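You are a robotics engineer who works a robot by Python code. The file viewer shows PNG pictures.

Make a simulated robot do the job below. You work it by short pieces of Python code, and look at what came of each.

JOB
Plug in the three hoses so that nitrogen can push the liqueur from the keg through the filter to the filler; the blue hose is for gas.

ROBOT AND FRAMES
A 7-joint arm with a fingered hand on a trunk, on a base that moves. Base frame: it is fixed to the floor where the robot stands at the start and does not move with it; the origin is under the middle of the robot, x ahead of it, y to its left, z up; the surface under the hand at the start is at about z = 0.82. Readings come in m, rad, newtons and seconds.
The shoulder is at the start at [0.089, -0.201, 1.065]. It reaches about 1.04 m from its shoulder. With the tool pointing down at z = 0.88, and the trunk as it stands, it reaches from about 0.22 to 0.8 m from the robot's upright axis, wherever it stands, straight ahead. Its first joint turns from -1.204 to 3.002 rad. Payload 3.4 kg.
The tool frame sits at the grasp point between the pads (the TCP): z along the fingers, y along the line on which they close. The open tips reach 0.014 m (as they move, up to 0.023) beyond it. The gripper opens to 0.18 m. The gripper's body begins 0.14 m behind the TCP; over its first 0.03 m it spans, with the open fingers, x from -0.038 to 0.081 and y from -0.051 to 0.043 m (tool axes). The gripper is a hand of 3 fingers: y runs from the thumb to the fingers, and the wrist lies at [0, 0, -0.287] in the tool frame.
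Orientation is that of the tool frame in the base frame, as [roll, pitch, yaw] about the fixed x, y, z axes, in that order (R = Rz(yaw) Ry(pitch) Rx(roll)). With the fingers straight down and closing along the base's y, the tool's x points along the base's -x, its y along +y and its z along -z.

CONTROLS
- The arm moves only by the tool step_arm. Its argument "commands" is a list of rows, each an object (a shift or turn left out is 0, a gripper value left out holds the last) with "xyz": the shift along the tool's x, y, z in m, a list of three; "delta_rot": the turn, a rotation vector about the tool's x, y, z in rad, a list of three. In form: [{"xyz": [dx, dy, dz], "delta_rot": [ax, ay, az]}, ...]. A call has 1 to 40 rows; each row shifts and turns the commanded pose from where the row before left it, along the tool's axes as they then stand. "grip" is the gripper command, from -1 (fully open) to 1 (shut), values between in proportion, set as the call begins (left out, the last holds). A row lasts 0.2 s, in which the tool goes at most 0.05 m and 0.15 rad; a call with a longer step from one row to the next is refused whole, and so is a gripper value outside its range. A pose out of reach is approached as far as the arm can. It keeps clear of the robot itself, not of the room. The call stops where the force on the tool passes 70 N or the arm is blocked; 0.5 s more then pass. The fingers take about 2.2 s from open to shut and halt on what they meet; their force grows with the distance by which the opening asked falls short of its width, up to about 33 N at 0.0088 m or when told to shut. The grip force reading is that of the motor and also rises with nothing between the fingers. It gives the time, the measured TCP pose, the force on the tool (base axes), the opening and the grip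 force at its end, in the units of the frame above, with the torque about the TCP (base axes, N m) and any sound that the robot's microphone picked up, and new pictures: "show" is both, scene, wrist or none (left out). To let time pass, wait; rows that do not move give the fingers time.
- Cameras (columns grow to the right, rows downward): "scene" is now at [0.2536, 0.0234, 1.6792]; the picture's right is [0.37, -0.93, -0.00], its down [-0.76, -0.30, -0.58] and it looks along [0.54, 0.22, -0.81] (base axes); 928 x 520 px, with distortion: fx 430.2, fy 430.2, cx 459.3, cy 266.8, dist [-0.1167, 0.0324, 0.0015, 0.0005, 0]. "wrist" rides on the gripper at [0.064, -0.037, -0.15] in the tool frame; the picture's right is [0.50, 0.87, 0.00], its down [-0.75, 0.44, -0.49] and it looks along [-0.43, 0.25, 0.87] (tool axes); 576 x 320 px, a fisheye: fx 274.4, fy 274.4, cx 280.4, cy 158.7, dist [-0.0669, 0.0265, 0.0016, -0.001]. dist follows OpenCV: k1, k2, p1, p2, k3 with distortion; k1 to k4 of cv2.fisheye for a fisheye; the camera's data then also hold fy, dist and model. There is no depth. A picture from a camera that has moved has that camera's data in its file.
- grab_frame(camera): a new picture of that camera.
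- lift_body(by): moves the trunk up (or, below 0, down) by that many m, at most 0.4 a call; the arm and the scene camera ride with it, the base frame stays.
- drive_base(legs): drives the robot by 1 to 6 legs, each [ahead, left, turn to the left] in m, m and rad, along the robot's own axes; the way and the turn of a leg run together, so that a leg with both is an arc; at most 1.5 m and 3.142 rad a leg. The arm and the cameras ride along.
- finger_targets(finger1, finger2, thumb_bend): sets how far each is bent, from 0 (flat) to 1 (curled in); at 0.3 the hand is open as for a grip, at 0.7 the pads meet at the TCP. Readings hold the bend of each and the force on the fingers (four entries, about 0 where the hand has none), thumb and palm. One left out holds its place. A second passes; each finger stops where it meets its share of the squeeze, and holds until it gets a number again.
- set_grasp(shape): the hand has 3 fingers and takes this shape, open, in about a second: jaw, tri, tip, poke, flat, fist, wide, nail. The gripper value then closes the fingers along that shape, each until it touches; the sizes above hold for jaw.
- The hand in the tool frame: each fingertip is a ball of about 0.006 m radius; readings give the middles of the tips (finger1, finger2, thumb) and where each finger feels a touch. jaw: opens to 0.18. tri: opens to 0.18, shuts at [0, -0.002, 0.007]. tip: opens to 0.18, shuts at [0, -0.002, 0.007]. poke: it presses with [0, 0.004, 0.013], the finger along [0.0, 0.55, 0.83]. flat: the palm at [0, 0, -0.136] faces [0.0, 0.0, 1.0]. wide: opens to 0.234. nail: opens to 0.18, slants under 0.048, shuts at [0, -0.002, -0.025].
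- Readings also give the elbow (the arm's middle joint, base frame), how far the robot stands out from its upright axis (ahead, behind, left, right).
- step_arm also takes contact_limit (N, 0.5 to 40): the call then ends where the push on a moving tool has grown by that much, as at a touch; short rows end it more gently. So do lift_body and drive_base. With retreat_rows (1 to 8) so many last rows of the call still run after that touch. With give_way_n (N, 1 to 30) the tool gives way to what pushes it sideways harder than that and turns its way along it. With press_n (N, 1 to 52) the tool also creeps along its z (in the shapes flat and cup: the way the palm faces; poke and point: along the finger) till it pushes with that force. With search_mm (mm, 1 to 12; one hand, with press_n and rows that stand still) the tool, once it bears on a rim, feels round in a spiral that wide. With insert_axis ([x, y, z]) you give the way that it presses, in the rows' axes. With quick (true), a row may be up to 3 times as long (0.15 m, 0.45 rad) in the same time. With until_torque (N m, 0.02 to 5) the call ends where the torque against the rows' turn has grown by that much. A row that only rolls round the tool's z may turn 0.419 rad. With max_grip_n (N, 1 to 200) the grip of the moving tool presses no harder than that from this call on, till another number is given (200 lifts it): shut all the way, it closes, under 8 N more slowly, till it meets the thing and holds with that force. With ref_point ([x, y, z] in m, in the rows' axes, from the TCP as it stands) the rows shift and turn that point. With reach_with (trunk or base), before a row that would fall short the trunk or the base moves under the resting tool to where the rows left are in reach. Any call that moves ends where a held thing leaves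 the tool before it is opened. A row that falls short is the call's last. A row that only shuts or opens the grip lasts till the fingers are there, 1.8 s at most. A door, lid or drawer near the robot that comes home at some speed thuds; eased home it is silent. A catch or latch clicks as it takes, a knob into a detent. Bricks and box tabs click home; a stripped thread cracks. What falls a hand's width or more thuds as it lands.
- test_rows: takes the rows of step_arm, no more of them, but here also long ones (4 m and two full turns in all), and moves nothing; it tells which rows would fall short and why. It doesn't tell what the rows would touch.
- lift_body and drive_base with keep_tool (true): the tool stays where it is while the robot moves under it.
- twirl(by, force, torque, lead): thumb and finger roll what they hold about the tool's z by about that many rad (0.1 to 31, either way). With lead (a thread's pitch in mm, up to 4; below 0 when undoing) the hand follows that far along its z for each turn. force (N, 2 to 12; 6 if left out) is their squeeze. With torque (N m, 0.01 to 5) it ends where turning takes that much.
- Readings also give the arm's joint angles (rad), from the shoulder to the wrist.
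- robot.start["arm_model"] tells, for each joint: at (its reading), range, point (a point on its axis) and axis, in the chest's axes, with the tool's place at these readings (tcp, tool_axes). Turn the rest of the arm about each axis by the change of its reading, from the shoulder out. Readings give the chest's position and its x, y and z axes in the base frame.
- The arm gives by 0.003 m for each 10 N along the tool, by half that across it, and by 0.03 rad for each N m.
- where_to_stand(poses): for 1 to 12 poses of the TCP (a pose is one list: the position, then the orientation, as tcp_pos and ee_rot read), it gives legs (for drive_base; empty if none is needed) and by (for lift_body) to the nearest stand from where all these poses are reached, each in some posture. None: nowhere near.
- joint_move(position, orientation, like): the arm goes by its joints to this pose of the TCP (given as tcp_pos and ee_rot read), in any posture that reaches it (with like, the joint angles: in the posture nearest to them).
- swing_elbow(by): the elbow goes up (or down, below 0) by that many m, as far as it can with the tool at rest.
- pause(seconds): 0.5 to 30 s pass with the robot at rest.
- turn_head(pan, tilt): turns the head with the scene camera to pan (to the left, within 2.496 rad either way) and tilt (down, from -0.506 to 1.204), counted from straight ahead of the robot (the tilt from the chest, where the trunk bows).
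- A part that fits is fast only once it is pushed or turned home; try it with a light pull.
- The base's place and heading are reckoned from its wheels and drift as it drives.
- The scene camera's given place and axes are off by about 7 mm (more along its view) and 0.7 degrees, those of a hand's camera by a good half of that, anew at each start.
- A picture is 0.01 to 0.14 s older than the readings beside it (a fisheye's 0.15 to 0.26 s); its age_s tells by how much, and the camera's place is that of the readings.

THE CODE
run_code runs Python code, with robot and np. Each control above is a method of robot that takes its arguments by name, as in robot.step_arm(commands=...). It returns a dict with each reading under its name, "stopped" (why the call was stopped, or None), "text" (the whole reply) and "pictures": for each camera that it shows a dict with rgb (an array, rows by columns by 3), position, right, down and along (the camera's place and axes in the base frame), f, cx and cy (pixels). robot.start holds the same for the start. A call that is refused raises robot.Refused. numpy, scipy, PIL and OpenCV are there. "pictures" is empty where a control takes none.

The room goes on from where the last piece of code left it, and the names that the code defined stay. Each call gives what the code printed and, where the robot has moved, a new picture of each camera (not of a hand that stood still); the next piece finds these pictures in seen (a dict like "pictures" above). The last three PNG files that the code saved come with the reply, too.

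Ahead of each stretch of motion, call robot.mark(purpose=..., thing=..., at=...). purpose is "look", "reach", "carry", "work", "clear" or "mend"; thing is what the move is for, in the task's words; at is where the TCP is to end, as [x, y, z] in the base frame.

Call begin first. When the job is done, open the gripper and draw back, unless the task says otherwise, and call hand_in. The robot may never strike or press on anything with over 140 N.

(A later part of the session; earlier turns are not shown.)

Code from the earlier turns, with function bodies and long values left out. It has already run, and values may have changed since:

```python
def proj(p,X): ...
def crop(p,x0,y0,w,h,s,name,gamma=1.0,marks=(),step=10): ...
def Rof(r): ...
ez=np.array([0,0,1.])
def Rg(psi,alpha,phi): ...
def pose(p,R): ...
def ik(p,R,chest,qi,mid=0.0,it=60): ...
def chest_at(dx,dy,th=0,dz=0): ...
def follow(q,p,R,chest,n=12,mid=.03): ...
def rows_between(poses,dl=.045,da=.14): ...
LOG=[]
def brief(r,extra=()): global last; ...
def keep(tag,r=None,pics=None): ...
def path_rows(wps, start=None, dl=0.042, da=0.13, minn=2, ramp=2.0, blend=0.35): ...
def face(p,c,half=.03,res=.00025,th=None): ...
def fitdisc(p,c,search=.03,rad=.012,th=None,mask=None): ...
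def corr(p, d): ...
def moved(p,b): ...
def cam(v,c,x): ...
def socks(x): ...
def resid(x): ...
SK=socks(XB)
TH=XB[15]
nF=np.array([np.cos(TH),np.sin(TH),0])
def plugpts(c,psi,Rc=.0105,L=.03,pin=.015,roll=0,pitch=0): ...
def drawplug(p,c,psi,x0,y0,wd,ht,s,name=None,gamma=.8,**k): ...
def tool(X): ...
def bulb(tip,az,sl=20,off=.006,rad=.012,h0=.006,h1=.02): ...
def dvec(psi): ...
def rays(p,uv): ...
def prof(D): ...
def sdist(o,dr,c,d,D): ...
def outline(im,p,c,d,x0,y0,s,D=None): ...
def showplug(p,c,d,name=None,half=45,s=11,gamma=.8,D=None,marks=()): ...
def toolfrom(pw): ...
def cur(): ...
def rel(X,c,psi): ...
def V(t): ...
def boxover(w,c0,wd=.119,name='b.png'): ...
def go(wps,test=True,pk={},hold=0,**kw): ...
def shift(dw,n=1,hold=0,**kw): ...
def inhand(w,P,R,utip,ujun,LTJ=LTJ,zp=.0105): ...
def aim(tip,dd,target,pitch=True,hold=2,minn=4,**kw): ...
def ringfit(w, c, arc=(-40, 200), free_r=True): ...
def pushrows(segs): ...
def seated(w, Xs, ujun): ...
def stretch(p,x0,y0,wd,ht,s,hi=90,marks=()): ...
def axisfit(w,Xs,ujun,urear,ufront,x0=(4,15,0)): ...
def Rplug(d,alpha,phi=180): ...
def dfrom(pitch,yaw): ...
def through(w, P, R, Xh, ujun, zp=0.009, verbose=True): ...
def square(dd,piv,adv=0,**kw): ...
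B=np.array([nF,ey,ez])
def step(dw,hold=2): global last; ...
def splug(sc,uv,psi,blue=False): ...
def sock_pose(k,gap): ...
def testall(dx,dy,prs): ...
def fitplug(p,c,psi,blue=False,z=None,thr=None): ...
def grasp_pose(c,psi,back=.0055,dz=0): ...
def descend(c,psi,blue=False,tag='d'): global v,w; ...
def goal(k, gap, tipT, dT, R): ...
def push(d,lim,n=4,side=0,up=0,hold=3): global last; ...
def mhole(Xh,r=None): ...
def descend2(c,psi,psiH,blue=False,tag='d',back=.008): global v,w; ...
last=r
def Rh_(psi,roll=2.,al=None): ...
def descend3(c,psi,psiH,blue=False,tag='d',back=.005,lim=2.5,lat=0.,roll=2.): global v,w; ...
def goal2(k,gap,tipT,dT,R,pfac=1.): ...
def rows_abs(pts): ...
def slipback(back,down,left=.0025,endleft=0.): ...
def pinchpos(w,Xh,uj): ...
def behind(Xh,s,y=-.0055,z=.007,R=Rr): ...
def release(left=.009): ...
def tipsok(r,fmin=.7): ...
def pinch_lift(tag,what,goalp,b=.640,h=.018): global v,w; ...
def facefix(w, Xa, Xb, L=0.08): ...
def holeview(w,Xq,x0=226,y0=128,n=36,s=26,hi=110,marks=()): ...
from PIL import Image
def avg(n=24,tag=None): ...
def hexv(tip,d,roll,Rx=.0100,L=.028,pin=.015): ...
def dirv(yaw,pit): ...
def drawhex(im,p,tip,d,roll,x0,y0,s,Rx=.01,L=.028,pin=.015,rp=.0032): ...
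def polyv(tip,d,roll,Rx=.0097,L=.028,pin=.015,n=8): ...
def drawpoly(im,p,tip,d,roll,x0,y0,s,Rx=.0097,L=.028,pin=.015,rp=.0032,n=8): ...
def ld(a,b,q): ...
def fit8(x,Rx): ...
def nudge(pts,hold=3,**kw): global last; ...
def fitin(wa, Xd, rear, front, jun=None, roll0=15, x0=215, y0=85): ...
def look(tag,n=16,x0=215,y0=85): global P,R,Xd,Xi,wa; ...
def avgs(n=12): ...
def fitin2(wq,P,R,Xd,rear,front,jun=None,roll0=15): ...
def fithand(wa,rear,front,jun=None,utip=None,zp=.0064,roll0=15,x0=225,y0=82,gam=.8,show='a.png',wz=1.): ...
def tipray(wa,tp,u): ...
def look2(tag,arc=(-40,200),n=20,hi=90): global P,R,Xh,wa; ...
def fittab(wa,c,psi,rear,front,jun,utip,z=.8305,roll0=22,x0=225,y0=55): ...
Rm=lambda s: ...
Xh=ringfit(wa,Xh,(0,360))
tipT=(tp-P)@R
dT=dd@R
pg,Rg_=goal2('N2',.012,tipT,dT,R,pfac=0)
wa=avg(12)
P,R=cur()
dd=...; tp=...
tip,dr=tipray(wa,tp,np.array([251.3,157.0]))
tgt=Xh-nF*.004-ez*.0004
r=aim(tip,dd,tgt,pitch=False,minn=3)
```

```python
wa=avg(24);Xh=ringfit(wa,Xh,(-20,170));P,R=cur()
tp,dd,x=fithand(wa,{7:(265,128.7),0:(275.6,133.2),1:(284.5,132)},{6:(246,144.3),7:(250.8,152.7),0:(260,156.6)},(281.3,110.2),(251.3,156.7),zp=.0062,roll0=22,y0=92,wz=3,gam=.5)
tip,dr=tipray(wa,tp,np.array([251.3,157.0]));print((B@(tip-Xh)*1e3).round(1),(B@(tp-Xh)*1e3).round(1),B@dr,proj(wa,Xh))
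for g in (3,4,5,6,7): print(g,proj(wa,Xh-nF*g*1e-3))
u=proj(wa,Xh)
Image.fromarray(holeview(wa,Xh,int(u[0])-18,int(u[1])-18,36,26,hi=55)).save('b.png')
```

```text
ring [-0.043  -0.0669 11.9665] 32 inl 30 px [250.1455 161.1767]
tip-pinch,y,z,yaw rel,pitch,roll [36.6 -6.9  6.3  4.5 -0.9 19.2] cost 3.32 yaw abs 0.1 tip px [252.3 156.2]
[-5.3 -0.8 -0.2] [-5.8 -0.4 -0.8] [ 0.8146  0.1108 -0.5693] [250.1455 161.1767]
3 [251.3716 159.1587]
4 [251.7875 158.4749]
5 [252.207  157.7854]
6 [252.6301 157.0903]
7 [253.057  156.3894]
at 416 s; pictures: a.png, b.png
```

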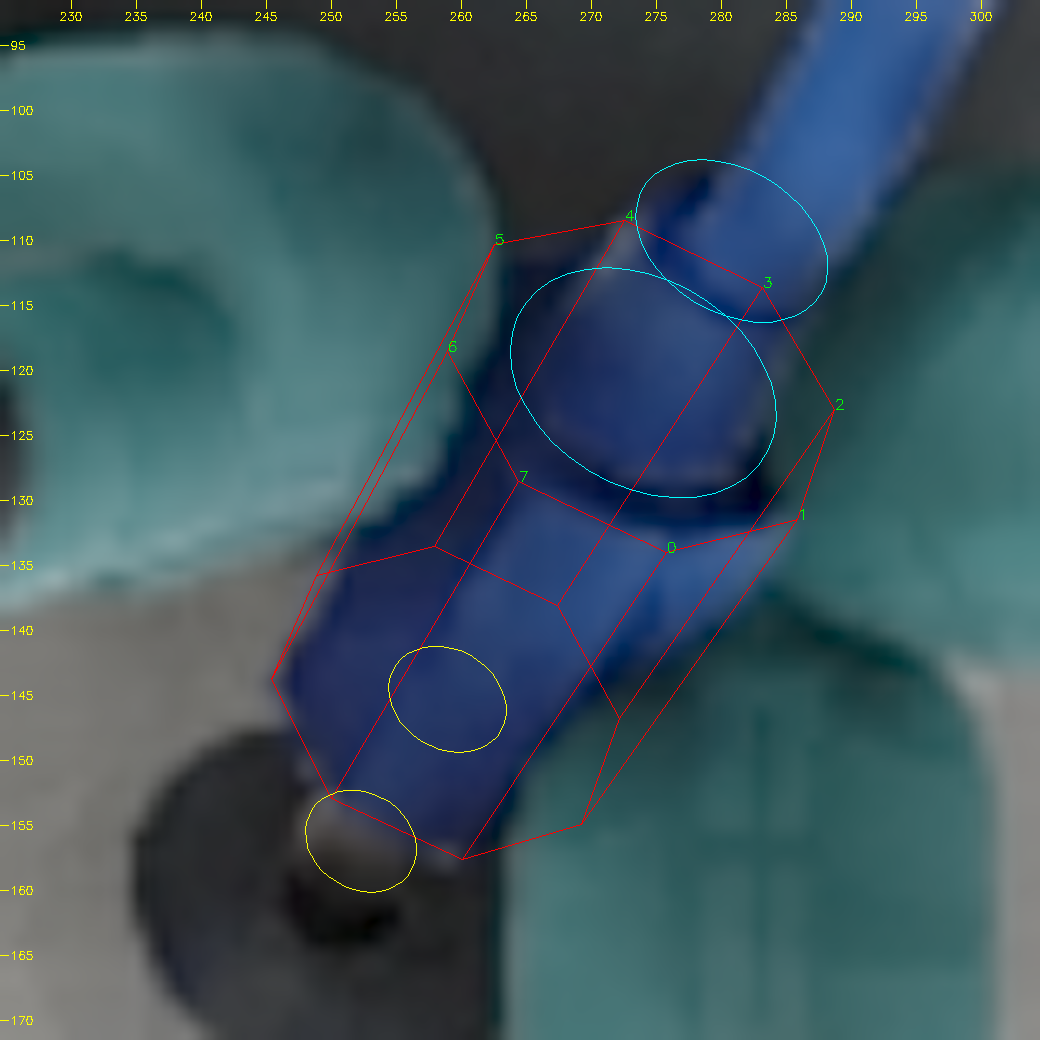

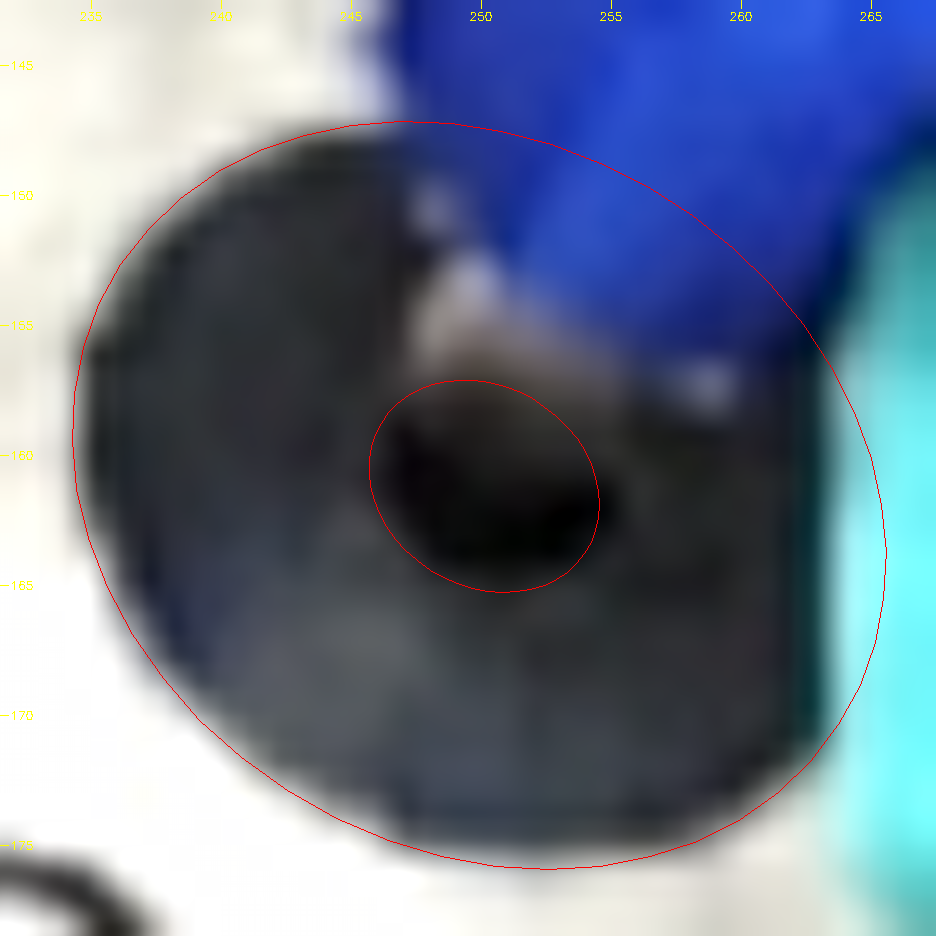

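```python
Pa=np.array(last['tcp_pos'])
robot.mark(purpose="work",thing="blue hose plug into NITROGEN GAS OUT",at=[float(x) for x in Pa+nF*.02])
pts=[[.0015,.0007,-.0002],[.003,.0007,-.0002],[.0045,.0007,-.0002],[.006,.0007,-.0002],[.0075,.0007,-.0002],[.009,.0007,-.0002],[.0105,.0007,-.0002]]
r=nudge(pts,contact_limit=4);mhole(Xh)
look2('n2c',arc=(-10,150),n=8,hi=55)
```

```text
pos [10.2  0.7 -0.8] F [-2.7 -0.2 -0.2] T [0.0, 0.0, -0.04] ff [7.6, 10.9, 0.1, 0.1, 18.3, 0.0] tips [[6.9, 5.2, 7.9], [-4.8, 6.0, 8.4], [-0.1, -19.7, 9.1]] None None
M about hole [ 0.    -0.021 -0.015]
ring [ 0.4418  0.2291 12.0787] 27 inl 24 px [253.7081 154.7441]
ring [-0.0686 -0.0809 12.1227] 27 inl 24 px [253.8263 154.6906]
hole px [253.83 154.69] TCP-face [34.6 -6.7 -5.2]
at 418 s; pictures: scene, wrist, a.png, b.png
```

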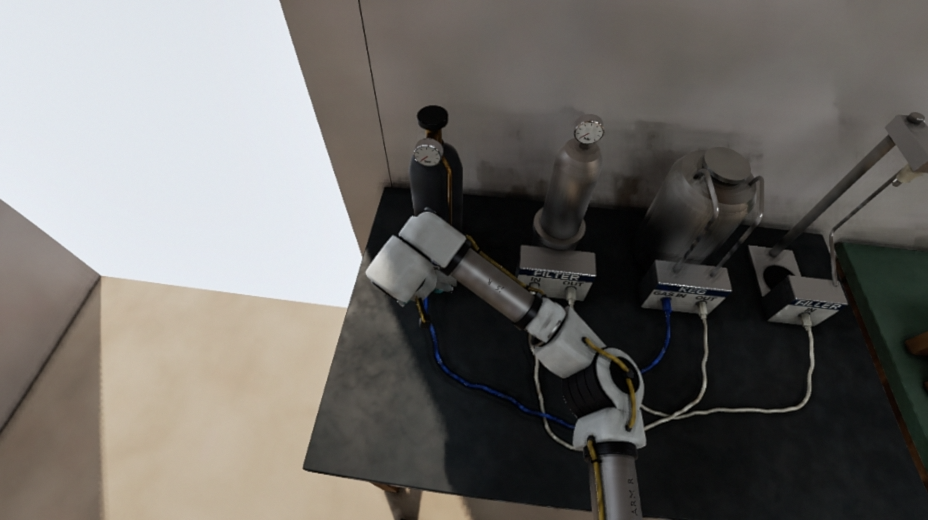

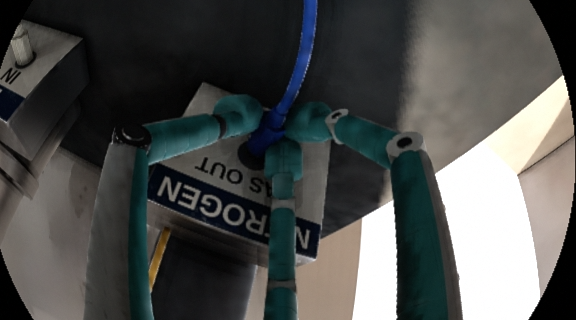

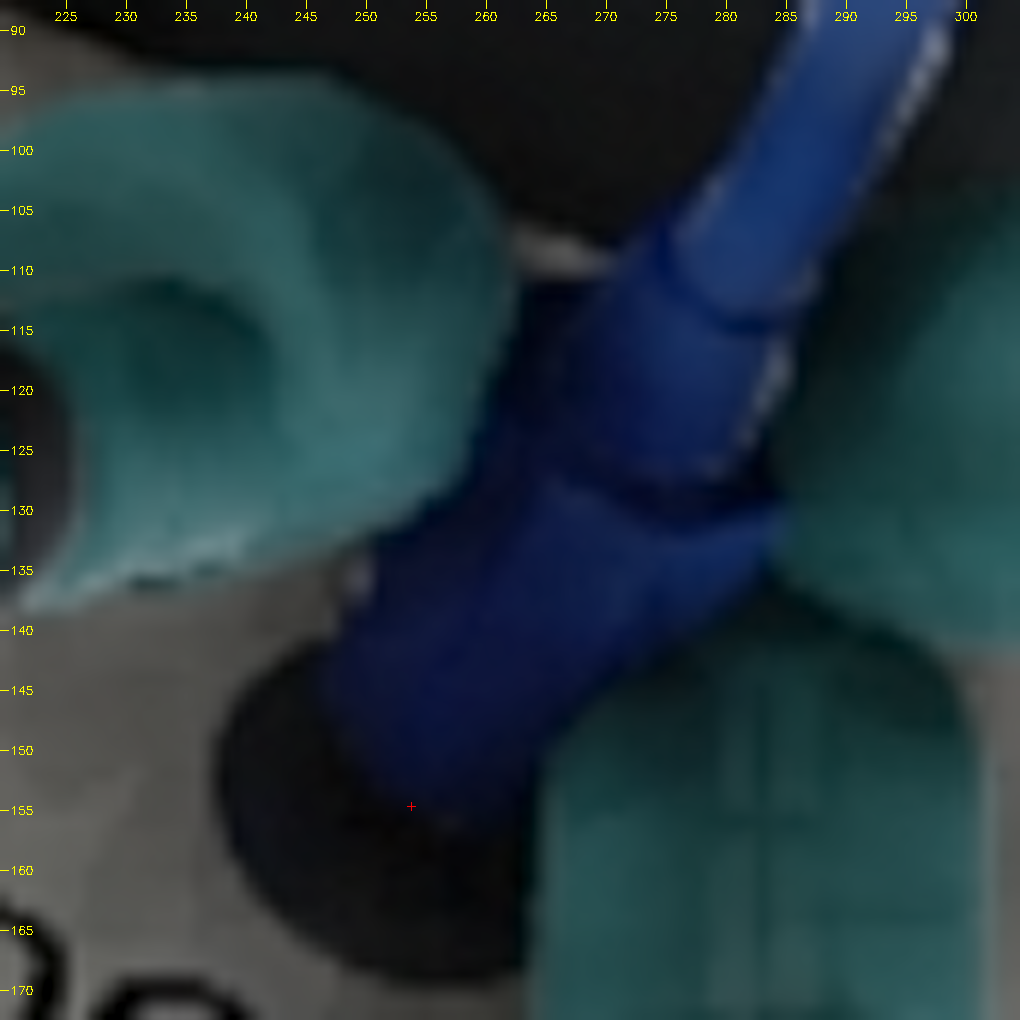

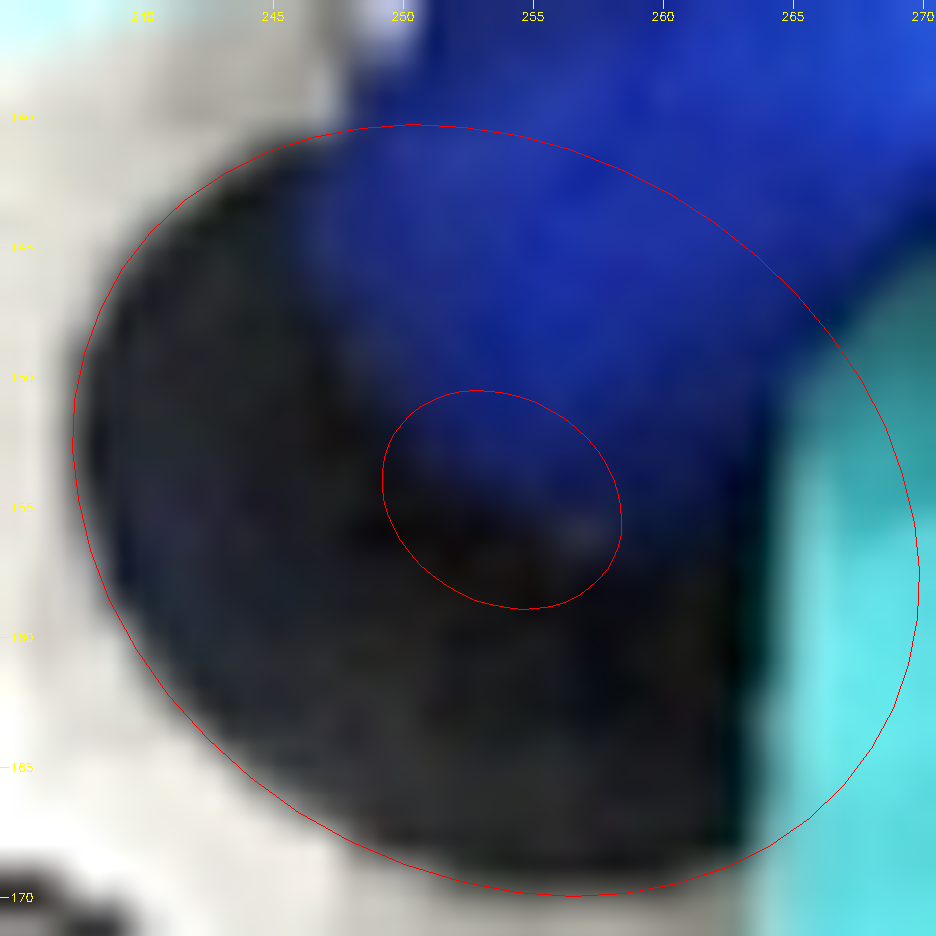

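```python
pts=[[.0015,-.0002,.0001],[.003,-.0004,.0002],[.0045,-.0006,.0003],[.006,-.0008,.0004],[.0075,-.001,.0005]]
r=nudge(pts,contact_limit=8);mhole(Xh)
look2('n2d',arc=(-10,150),n=12,hi=55)
Image.fromarray(crop(wa,225,92,80,80,13,None,.45,step=5)).save('a.png')
```

```text
pos [16.3  0.3 -0.4] F [-4.6  1.  -0.2] T [-0.01, 0.03, 0.03] ff [7.4, 10.2, 0.0, 0.0, 14.9, 0.0] tips [[6.8, 4.3, 7.6], [-3.7, 4.6, 8.4], [0.2, -20.4, 8.7]] None None
M about hole [-0.017 -0.004  0.031]
ring [ 0.9294  0.5963 12.0955] 24 inl 21 px [256.8478 148.4177]
ring [ 0.0688 -0.0204 12.0576] 26 inl 22 px [256.7615 148.3561]
hole px [256.76 148.36] TCP-face [26.4 -7.2 -5.1]
at 420 s; pictures: scene, wrist, b.png, a.png
```

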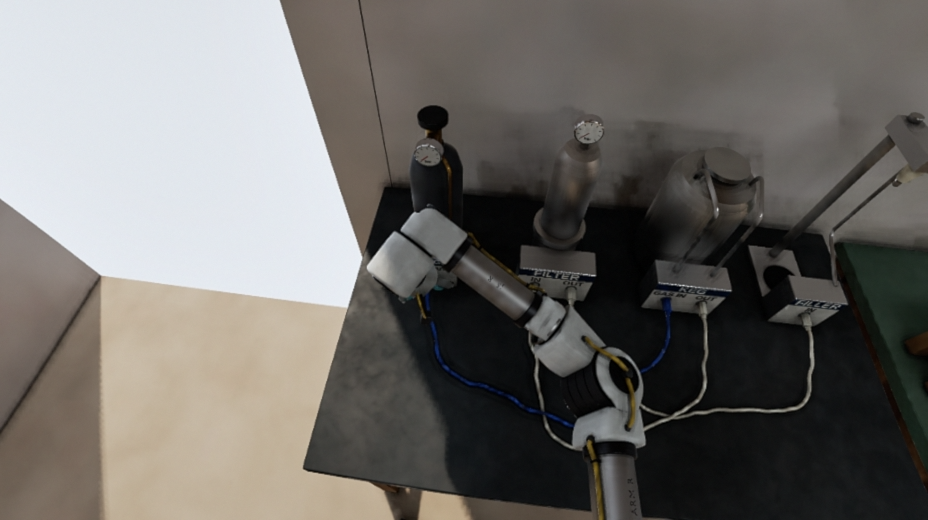

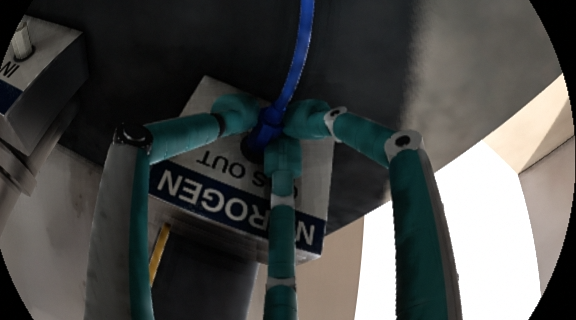

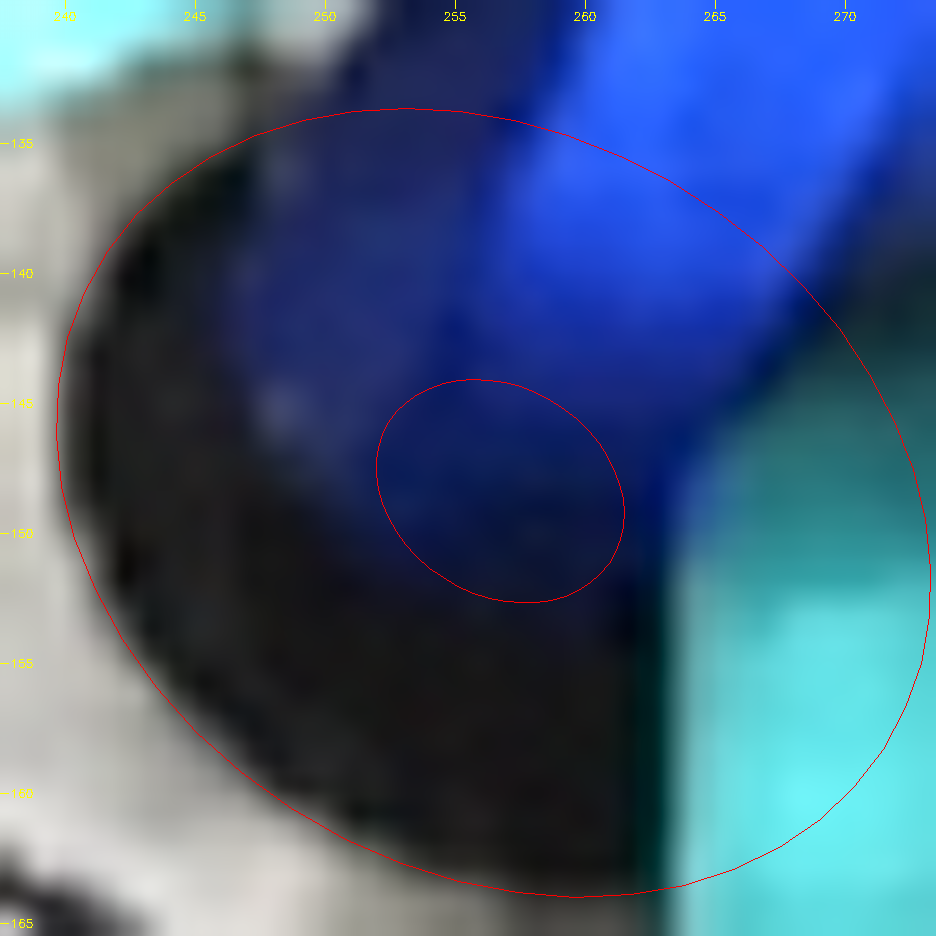

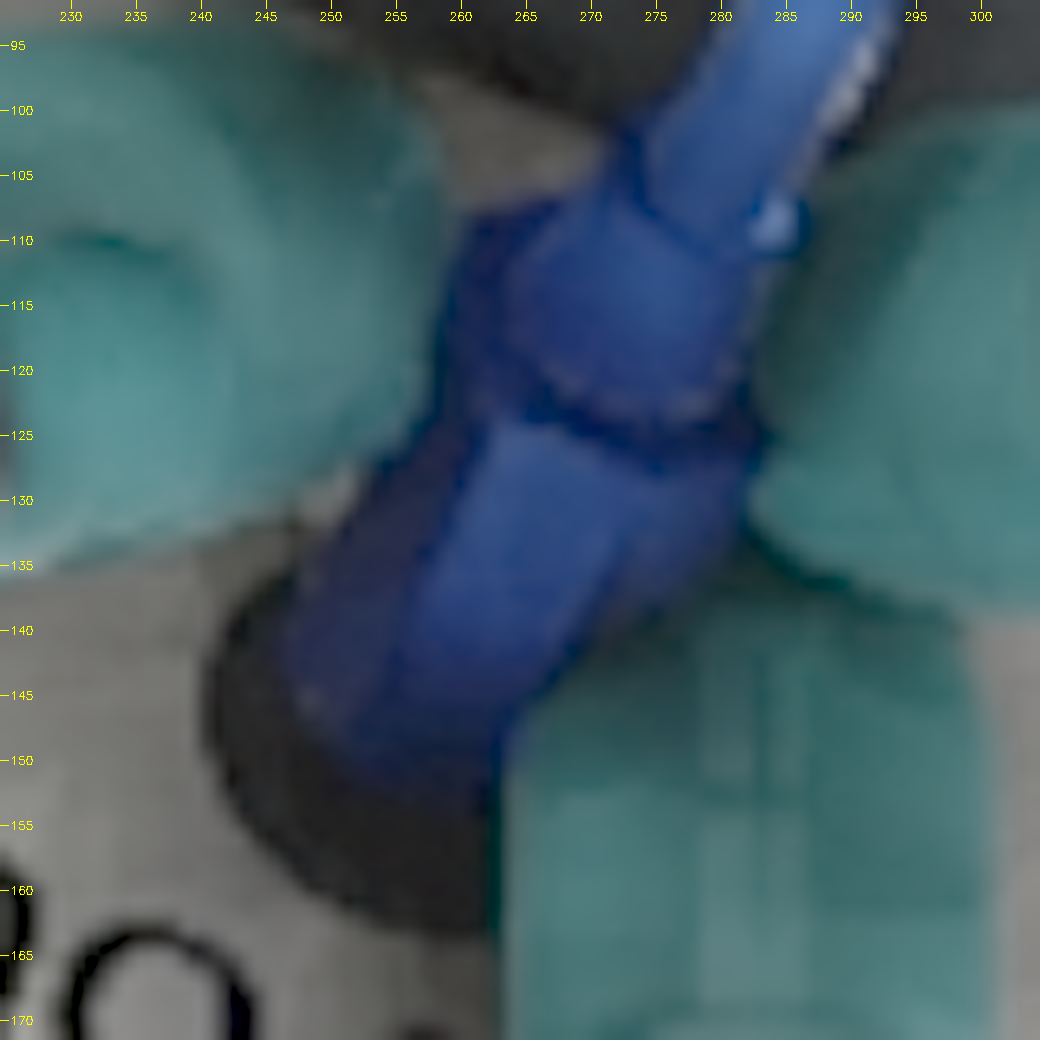

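```python
tp,dd,m=fitin(wa,Xh,{5:(260.5,108.5),7:(262.8,123.6),0:(274,128),1:(283,126.3)},{6:(246.2,141.3),7:(251,149.6)},(279.3,105),roll0=20)
print(last['text'])
```

```text
depth,yaw,pitch,roll,dy,dz [ 9.4  3.9  0.3 17.8  0.3 -0.5] cost 6.78 axis at x=0 [ 0.  -8.6  6. ] behind centre 4.8
t: 420.3
tcp_pos: [0.7765, 0.6255, 0.8783]
ee_rot: [3.096, 0.453, 3.067]
force: [-4.3, 1.4, -1.4]
mean force: [-4.61, 0.93, -0.24]
torque: [-0.01, 0.03, 0.03]
finger_gap: 0.0099
gripper_force: 16.0
shape: fingers
bend: [0.69, 0.7, 0.66]
finger forces: [7.4, 10.2, 0.0, 0.0, 14.9, 0.0]
fingertips: [[0.0068, 0.0043, 0.0076], [-0.0037, 0.0046, 0.0084], [0.0002, -0.0204, 0.0087]]
touch: [[0.006, -0.0004, 0.0089], [-0.0051, 0.0009, 0.0095], [0.0, -0.0167, 0.0095]]
joint angles: [1.682, 0.014, -1.119, 1.272, -2.255, 1.747, 2.697]
elbow: [0.5415, 0.2966, 1.0397]
joints allow a turn about the tool's z of: [0.524, -5.76]
trunk travel left (down, up): [-0.178, 0.364]
robot x, y, heading: [0.073, 0.4701, 0.003]
stands out: [0.734, 0.276, 0.241, 0.272]
chest position: [0.1439, 0.4705, 1.0721]
chest axes: [[0.9734, 0.0026, -0.2291], [-0.0024, 1.0, 0.0011], [0.2291, -0.0005, 0.9734]]
head pan, tilt: [0.152, 1.002]
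at 420 s; pictures: a.png
```

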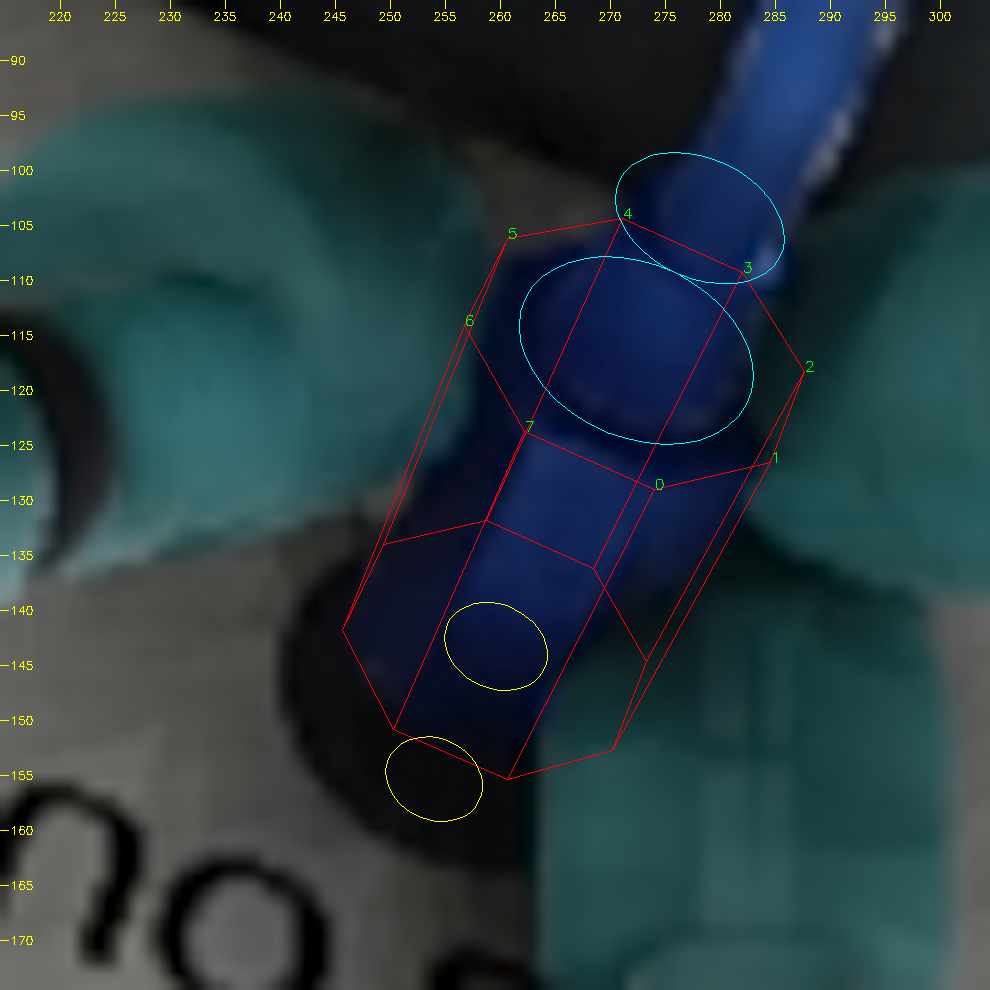

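```python
idx=[i for i,r in enumerate(LOG) if r.get('heard') and 'snap' in str(r.get('heard'))]
print(idx,[LOG[i]['t'] for i in idx])
def show(i0,i1,k):
    for r in LOG[i0:i1]:
        R_=Rof(r);d0=R_@np.array([-np.cos(np.radians(32)),0,np.sin(np.radians(32))])
        print(r['t'],(B@(SK[k]-np.array(r['tcp_pos']))*1e3).round(1),'yaw %.1f'%np.degrees(np.arctan2(d0[1],d0[0])-TH),'al %.1f'%np.degrees(np.arccos(-R_[2,2])),'rpy',r['ee_rot'],'F',(B@np.array(r.get('mean force',r['force']))).round(1),r['bend'],r['finger forces'][:2],r['finger forces'][4],(np.array(r['fingertips'])*1e3).round(0).tolist(),r.get('heard'))
for i in idx[-3:]:
    p=np.array(LOG[i]['tcp_pos']);k=min(SK,key=lambda k:np.linalg.norm(SK[k]-p));print(k);show(i-7,i+4,k)
```

```text
[50, 89, 132, 180, 223] [82.8, 142.1, 211.4, 292.2, 366.0]
Kin
200.2 [30.6 -7.1 -6. ] yaw 2.5 al 33.1 rpy [3.098, 0.576, -3.096] F [ 1.7  0.1 -0.6] [0.7, 0.69, 0.63] [4.1, 2.6] 6.0 [[6.0, 5.0, 8.0], [-6.0, 4.0, 8.0], [0.0, -21.0, 8.0]] None
201.6 [30.9 -8.6 -7.1] yaw 2.5 al 32.9 rpy [3.098, 0.573, -3.096] F [ 0.3  1.1 -0.5] [0.7, 0.7, 0.61] [1.6, 0.1] 0.1 [[6.0, 3.0, 8.0], [-6.0, 4.0, 8.0], [0.0, -28.0, 7.0]] None
203.4 [37.3 -8.  -5.5] yaw 2.5 al 32.9 rpy [3.098, 0.573, -3.096] F [0.1 0.8 0.1] [0.7, 0.7, 0.6] [1.4, 0.0] 0.0 [[7.0, 3.0, 8.0], [-6.0, 3.0, 7.0], [0.0, -28.0, 7.0]] None
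204.4 [38.5 -5.6 -4.8] yaw 2.3 al 33.0 rpy [3.101, 0.574, -3.097] F [-1.9 -0.9 -0. ] [0.69, 0.68, 0.69] [5.0, 10.1] 18.4 [[7.0, 5.0, 10.0], [-8.0, 8.0, 9.0], [0.0, -14.0, 10.0]] None
206.3 [37.2 -4.9 -6.2] yaw 2.4 al 32.3 rpy [3.101, 0.562, -3.095] F [-13.1  -0.5   1.8] [0.69, 0.68, 0.69] [8.0, 13.6] 19.1 [[7.0, 5.0, 10.0], [-8.0, 8.0, 9.0], [-0.0, -13.0, 11.0]] None
208.0 [34.6 -2.5 -6.3] yaw 2.9 al 32.4 rpy [3.096, 0.564, -3.09] F [-3.4  2.7  0.3] [0.69, 0.69, 0.67] [6.0, 14.9] 15.3 [[9.0, 4.0, 8.0], [-5.0, 8.0, 8.0], [0.0, -14.0, 8.0]] None
209.8 [27.1 -1.7 -9.1] yaw 2.9 al 32.5 rpy [3.093, 0.565, -3.09] F [-13.9   1.9   3.4] [0.67, 0.68, 0.67] [8.3, 10.0] 7.0 [[13.0, 5.0, 8.0], [-6.0, 8.0, 9.0], [0.0, -13.0, 7.0]] None
211.4 [24.  -1.5 -7.6] yaw 2.6 al 33.0 rpy [3.094, 0.574, -3.095] F [-5.3  7.7  4. ] [0.7, 0.67, 0.6] [9.2, 0.1] 0.1 [[3.0, 9.0, 6.0], [-4.0, 14.0, 10.0], [-0.0, -26.0, 6.0]] snap
212.4 [28.8 -7.6 -7.8] yaw 2.5 al 32.8 rpy [3.096, 0.57, -3.096] F [1.8 3.9 2.9] [0.69, 0.7, 0.6] [3.3, 0.0] 0.0 [[13.0, -2.0, 5.0], [-6.0, 3.0, 8.0], [-0.0, -26.0, 6.0]] None
214.1 [52.3 -4.9 -6. ] yaw 0.8 al 32.8 rpy [-3.133, 0.573, -3.097] F [0.  0.7 0.2] [0.7, 0.7, 0.6] [0.0, 0.1] 0.0 [[6.0, 4.0, 8.0], [-6.0, 4.0, 8.0], [1.0, -29.0, 8.0]] None
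215.7 [24.9 -9.5 -4.2] yaw 0.8 al 32.8 rpy [-3.133, 0.573, -3.097] F [-0.6  1.3  0.2] [0.69, 0.7, 0.6] [1.8, 2.0] 0.0 [[6.0, 4.0, 7.0], [-4.0, 2.0, 7.0], [1.0, -29.0, 8.0]] None
Fout
281.8 [41.9 -4.1 -6.9] yaw 10.4 al 29.7 rpy [3.093, 0.516, -2.96] F [-1.  -0.6 -0.2] [0.69, 0.7, 0.66] [1.2, 3.0] 5.2 [[7.0, 3.0, 7.0], [-6.0, 6.0, 6.0], [0.0, -16.0, 7.0]] None
283.1 [38.4 -4.8 -7.1] yaw 10.3 al 29.7 rpy [3.093, 0.516, -2.962] F [-1.6  0.2 -0.4] [0.69, 0.7, 0.66] [1.7, 3.5] 5.3 [[7.0, 4.0, 6.0], [-5.0, 4.0, 7.0], [0.0, -16.0, 7.0]] None
285.3 [39.5 -4.6 -9. ] yaw 10.4 al 29.7 rpy [3.093, 0.516, -2.96] F [-3.4 -0.1  0.1] [0.69, 0.7, 0.66] [2.2, 3.2] 5.0 [[7.0, 4.0, 6.0], [-5.0, 4.0, 7.0], [0.0, -16.0, 7.0]] None
287.2 [36.7 -5.6 -8.6] yaw 10.7 al 29.6 rpy [3.092, 0.515, -2.956] F [-5.6  0.8  0.5] [0.71, 0.68, 0.64] [8.1, 3.7] 0.0 [[3.0, 3.0, 7.0], [-11.0, 2.0, 9.0], [0.0, -21.0, 7.0]] None
287.2 [36.7 -5.6 -8.6] yaw 10.7 al 29.6 rpy [3.092, 0.515, -2.956] F [-5.6  0.8  0.5] [0.71, 0.68, 0.64] [8.1, 3.7] 0.0 [[3.0, 3.0, 7.0], [-11.0, 2.0, 9.0], [0.0, -21.0, 7.0]] None
289.7 [35.9 -2.5 -7.6] yaw 10.8 al 29.0 rpy [3.089, 0.503, -2.955] F [-9.8  1.2  2.6] [0.71, 0.72, 0.64] [15.5, 0.1] 1.2 [[4.0, 1.0, 6.0], [8.0, 13.0, 4.0], [-0.0, -21.0, 8.0]] None
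289.7 [35.9 -2.5 -7.6] yaw 10.8 al 29.0 rpy [3.089, 0.503, -2.955] F [-9.8  1.2  2.6] [0.71, 0.72, 0.64] [15.5, 0.1] 1.2 [[4.0, 1.0, 6.0], [8.0, 13.0, 4.0], [-0.0, -21.0, 8.0]] None
292.2 [ 27.4  -3.  -10.7] yaw 10.7 al 29.2 rpy [3.091, 0.507, -2.955] F [-11.4   2.    2.9] [0.69, 0.69, 0.64] [10.0, 5.6] 0.0 [[7.0, 6.0, 8.0], [-9.0, 4.0, 7.0], [-0.0, -20.0, 8.0]] snap
293.0 [26.7 -5.1 -7.6] yaw 10.9 al 29.2 rpy [3.089, 0.507, -2.954] F [-5.2  2.7  2.4] [0.7, 0.71, 0.64] [9.1, 3.6] 0.9 [[8.0, 2.0, 7.0], [-3.0, 4.0, 7.0], [-0.0, -20.0, 8.0]] None
294.3 [26.9 -3.7 -9. ] yaw 10.8 al 29.3 rpy [3.092, 0.509, -2.953] F [-5.1 -1.5  4.3] [0.69, 0.72, 0.63] [5.7, 2.8] 1.8 [[9.0, 1.0, 6.0], [3.0, 4.0, 5.0], [-0.0, -19.0, 6.0]] None
296.3 [ 28.5  -1.4 -13. ] yaw 10.6 al 30.1 rpy [3.089, 0.523, -2.959] F [2.3 1.2 8.5] [0.68, 0.7, 0.68] [1.6, 0.0] 4.5 [[9.0, 3.0, 9.0], [-12.0, -6.0, 8.0], [0.0, -10.0, 6.0]] None
Fin
354.8 [34.8 -7.5 -9.5] yaw 10.2 al 31.1 rpy [3.089, 0.54, -2.966] F [-3.6  3.1  1.8] [0.69, 0.69, 0.65] [6.0, 0.1] 2.4 [[7.0, 2.0, 9.0], [-8.0, 5.0, 8.0], [0.0, -19.0, 8.0]] None
356.2 [33.8 -5.6 -9.9] yaw 10.1 al 31.2 rpy [3.093, 0.542, -2.966] F [-2.3  2.   1.2] [0.67, 0.7, 0.59] [0.0, 0.0] 0.1 [[13.0, 2.0, 7.0], [-6.0, 4.0, 8.0], [-0.0, -32.0, 7.0]] None
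358.8 [38.  -9.8 -0.3] yaw 5.3 al 31.0 rpy [3.092, 0.539, -3.049] F [0.5 1.5 0.6] [0.7, 0.7, 0.59] [0.1, 3.0] 0.0 [[6.0, 4.0, 8.0], [-5.0, 3.0, 6.0], [0.0, -30.0, 8.0]] None
359.3 [36.9 -9.9 -2.4] yaw 5.3 al 30.9 rpy [3.092, 0.537, -3.049] F [-0.8  2.4  1.1] [0.7, 0.7, 0.59] [0.0, 2.9] 0.0 [[6.0, 4.0, 8.0], [-5.0, 3.0, 6.0], [0.0, -30.0, 8.0]] None
360.4 [37.2 -4.9 -2.2] yaw 4.9 al 30.8 rpy [3.095, 0.536, -3.054] F [-1.5 -0.9  0.7] [0.7, 0.68, 0.68] [0.4, 12.7] 18.2 [[6.0, 4.0, 7.0], [-8.0, 8.0, 8.0], [0.0, -15.0, 8.0]] None
361.8 [36.5 -5.2 -3.8] yaw 5.2 al 30.8 rpy [3.093, 0.535, -3.05] F [-4.7 -1.7 -0.3] [0.69, 0.68, 0.68] [0.5, 13.6] 17.6 [[6.0, 4.0, 7.0], [-8.0, 8.0, 8.0], [0.0, -15.0, 8.0]] None
364.0 [33.1 -4.9 -4.1] yaw 5.6 al 30.7 rpy [3.089, 0.534, -3.046] F [-10.2   0.4   1. ] [0.69, 0.69, 0.66] [5.9, 13.1] 15.4 [[8.0, 3.0, 8.0], [-6.0, 8.0, 7.0], [1.0, -15.0, 7.0]] None
366.0 [28.5 -3.9 -5.5] yaw 5.8 al 30.5 rpy [3.089, 0.53, -3.043] F [-14.7   1.1   0.2] [0.69, 0.69, 0.67] [8.1, 15.4] 16.7 [[8.0, 3.0, 8.0], [-5.0, 8.0, 9.0], [1.0, -14.0, 7.0]] snap
367.2 [26.6 -4.4 -6.9] yaw 5.6 al 30.5 rpy [3.093, 0.531, -3.044] F [-14.9  -1.7   2. ] [0.68, 0.69, 0.68] [9.9, 14.0] 17.3 [[9.0, 5.0, 8.0], [-5.0, 9.0, 8.0], [-1.0, -14.0, 9.0]] None
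369.0 [28.5 -4.4 -7.2] yaw 5.8 al 31.1 rpy [3.089, 0.54, -3.043] F [-3.4  0.3  1.6] [0.69, 0.68, 0.67] [7.6, 13.3] 14.3 [[7.0, 5.0, 8.0], [-8.0, 8.0, 9.0], [0.0, -13.0, 7.0]] None
370.6 [29.  -2.9 -5.2] yaw 5.4 al 31.4 rpy [3.092, 0.546, -3.048] F [3.5 1.  2.1] [0.7, 0.68, 0.67] [1.1, 14.7] 16.5 [[7.0, 4.0, 6.0], [-8.0, 7.0, 8.0], [-0.0, -15.0, 9.0]] None
at 420 s; pictures: none, as the robot has not moved
```

```python
Rn=Rh_(np.degrees(TH)+4.5,2,31)
dpl=dirv(np.radians(1.5),0)
mp=Xh+dpl*(.0094-.029-.011)
pn=mp-Rn@np.array([0,-.0115,.0048])
print((B@(Xh-pn)*1e3).round(1))
robot.mark(purpose="reach",thing="blue hose plug (rear grip to press it home)",at=[float(x) for x in pn])
r=robot.finger_targets(thumb_bend=.595);brief(r)
P,R=cur();print((B@(Xh-P)*1e3).round(1))
r=go([(pn,Rn)],pk=dict(dl=.004,da=.04,ramp=1),hold=2,contact_limit=5)
look2('n2e',arc=(-10,150),n=12,hi=55)
Image.fromarray(crop(wa,215,85,90,90,11,None,.45,step=5)).save('a.png')
```

```text
[ 33.9 -10.3  -4.5]
{'stopped': None, 't': 421.3, 'tcp_pos': [0.7782, 0.6284, 0.88], 'ee_rot': [3.095, 0.456, 3.07], 'force': [-1.9, 6.8, 1.7], 'torque': [0.0, 0.02, 0.04], 'finger_gap': 0.023, 'gripper_force': 4.3, 'bend': [0.71, 0.7, 0.58], 'finger forces': [2.3, 6.1, 0.0, 0.0, 0.2, 0.0], 'fingertips': [[0.0045, 0.0011, 0.0074], [-0.0063, 0.0025, 0.0085], [0.0005, -0.0365, 0.0075]], 'joint angles': [1.682, 0.014, -1.119, 1.272, -2.255, 1.742, 2.695]}
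  + mean force [-2.64, 3.99, -0.13]
  + touch [[0.0026, -0.0021, 0.0075], [-0.0065, -0.0028, 0.0093], None]
[ 26.7 -11.1  -6.3]
{'stopped': None, 't': 423.1, 'tcp_pos': [0.7711, 0.6273, 0.8778], 'ee_rot': [3.105, 0.541, -3.063], 'force': [0.1, 6.1, -1.3], 'torque': [0.07, 0.0, 0.04], 'finger_gap': 0.0229, 'gripper_force': 3.1, 'bend': [0.71, 0.68, 0.58], 'finger forces': [2.4, 4.3, 0.0, 0.0, 0.0, 0.0], 'fingertips': [[0.0023, 0.002, 0.0057], [-0.01, 0.0003, 0.0087], [0.0005, -0.0365, 0.0075]], 'joint angles': [1.662, 0.084, -1.145, 1.419, -2.271, 1.681, 2.627]}
  + mean force [0.65, 6.87, 0.45]
  + touch [[0.0012, -0.0031, 0.0059], [-0.0091, -0.0031, 0.0097], None]
  + joints allow a turn about the tool's z of [0.698, -5.76]
rows 6 err mm [ 0.9539 -0.8383  0.4952] deg [-0.2005 -0.0343 -0.4027]
ring [-0.7304 -1.2612 12.0461] 27 inl 27 px [246.7973 144.493 ]
ring [ 0.0283 -0.0102 12.0618] 27 inl 25 px [246.7662 144.4625]
hole px [246.77 144.46] TCP-face [32.  -9.6 -4.5]
at 423 s; pictures: scene, wrist, b.png, a.png
```

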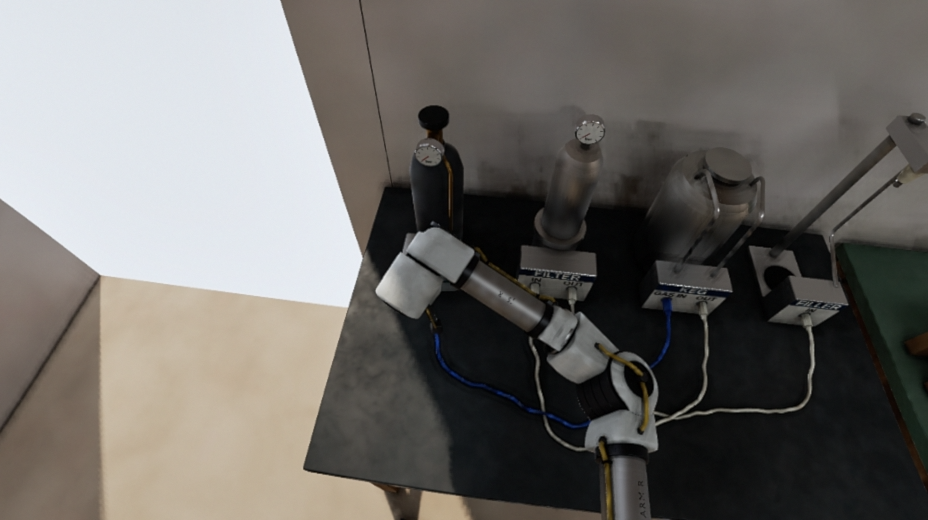

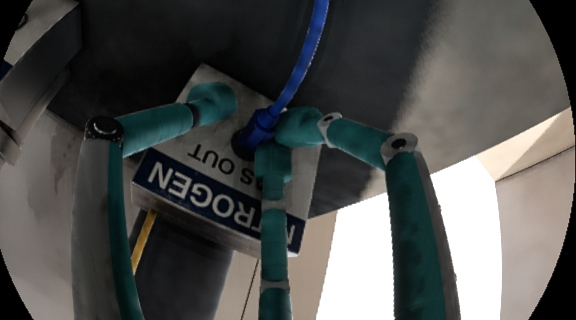

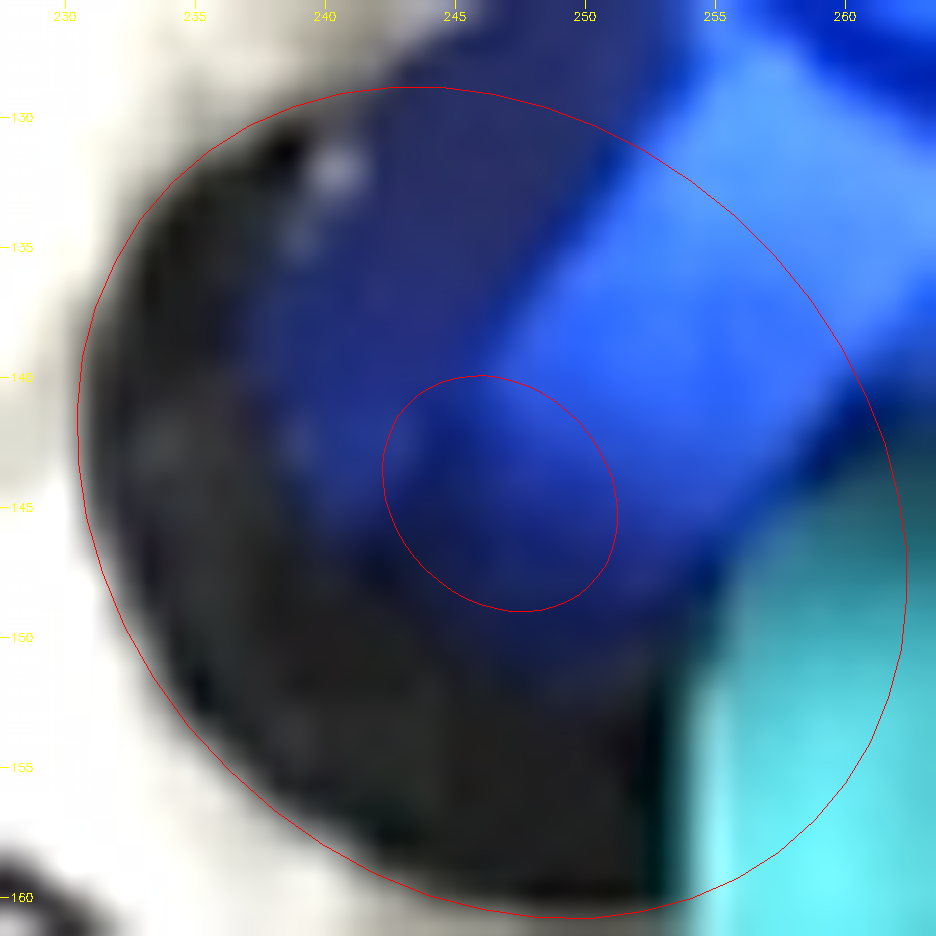

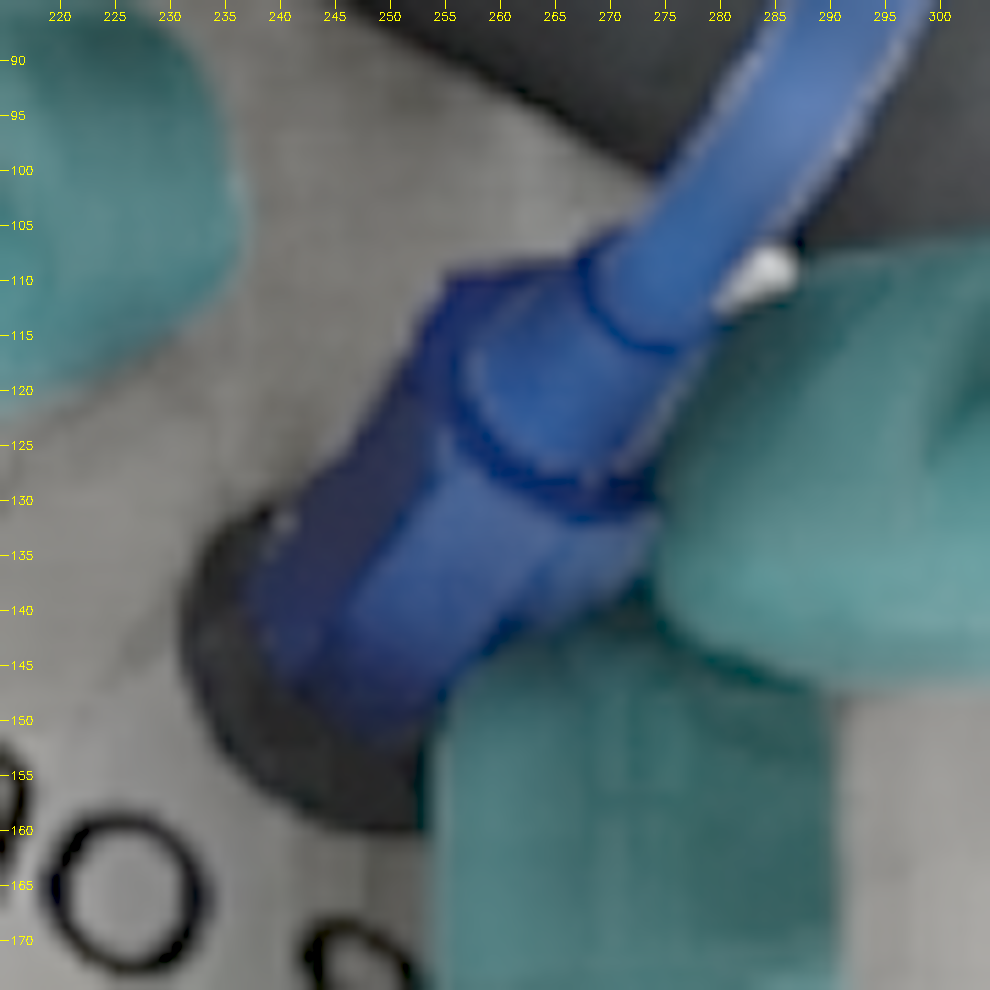

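```python
tp,dd,m=fitin(wa,Xh,{5:(255,109.7),6:(251.5,117.5),7:(255,126.3),0:(265,132),1:(274,131.5)},{6:(237,138.5),7:(240.5,146.7)},(273.5,110.3),roll0=18)
Pa=np.array(last['tcp_pos'])
r=nudge([[-.0005,.0015,0],[-.001,.003,0]],hold=2)
look2('n2f',arc=(-10,150),n=12,hi=55)
Image.fromarray(crop(wa,215,85,90,90,11,None,.45,step=5)).save('a.png')
```

```text
depth,yaw,pitch,roll,dy,dz [10.9  4.9  0.8 15.2  0.5 -0.6] cost 8.17 axis at x=0 [  0. -12.   6.] behind centre 10.0
pos [-0.1  2.4 -0.9] F [1.  4.3 0.3] T [0.04, -0.01, 0.05] ff [1.2, 3.4, 0.0, 0.0, 0.0, 0.0] tips [[1.0, 0.7, 4.3], [-11.4, 0.1, 9.5], [0.5, -36.5, 7.5]] None None
ring [ 1.038   2.0271 12.0014] 27 inl 20 px [244.1505 144.7577]
ring [-0.1561  0.0267 12.0417] 27 inl 22 px [244.3358 144.8919]
hole px [244.34 144.89] TCP-face [ 32.6 -11.   -3.8]
at 424 s; pictures: scene, wrist, b.png, a.png
```

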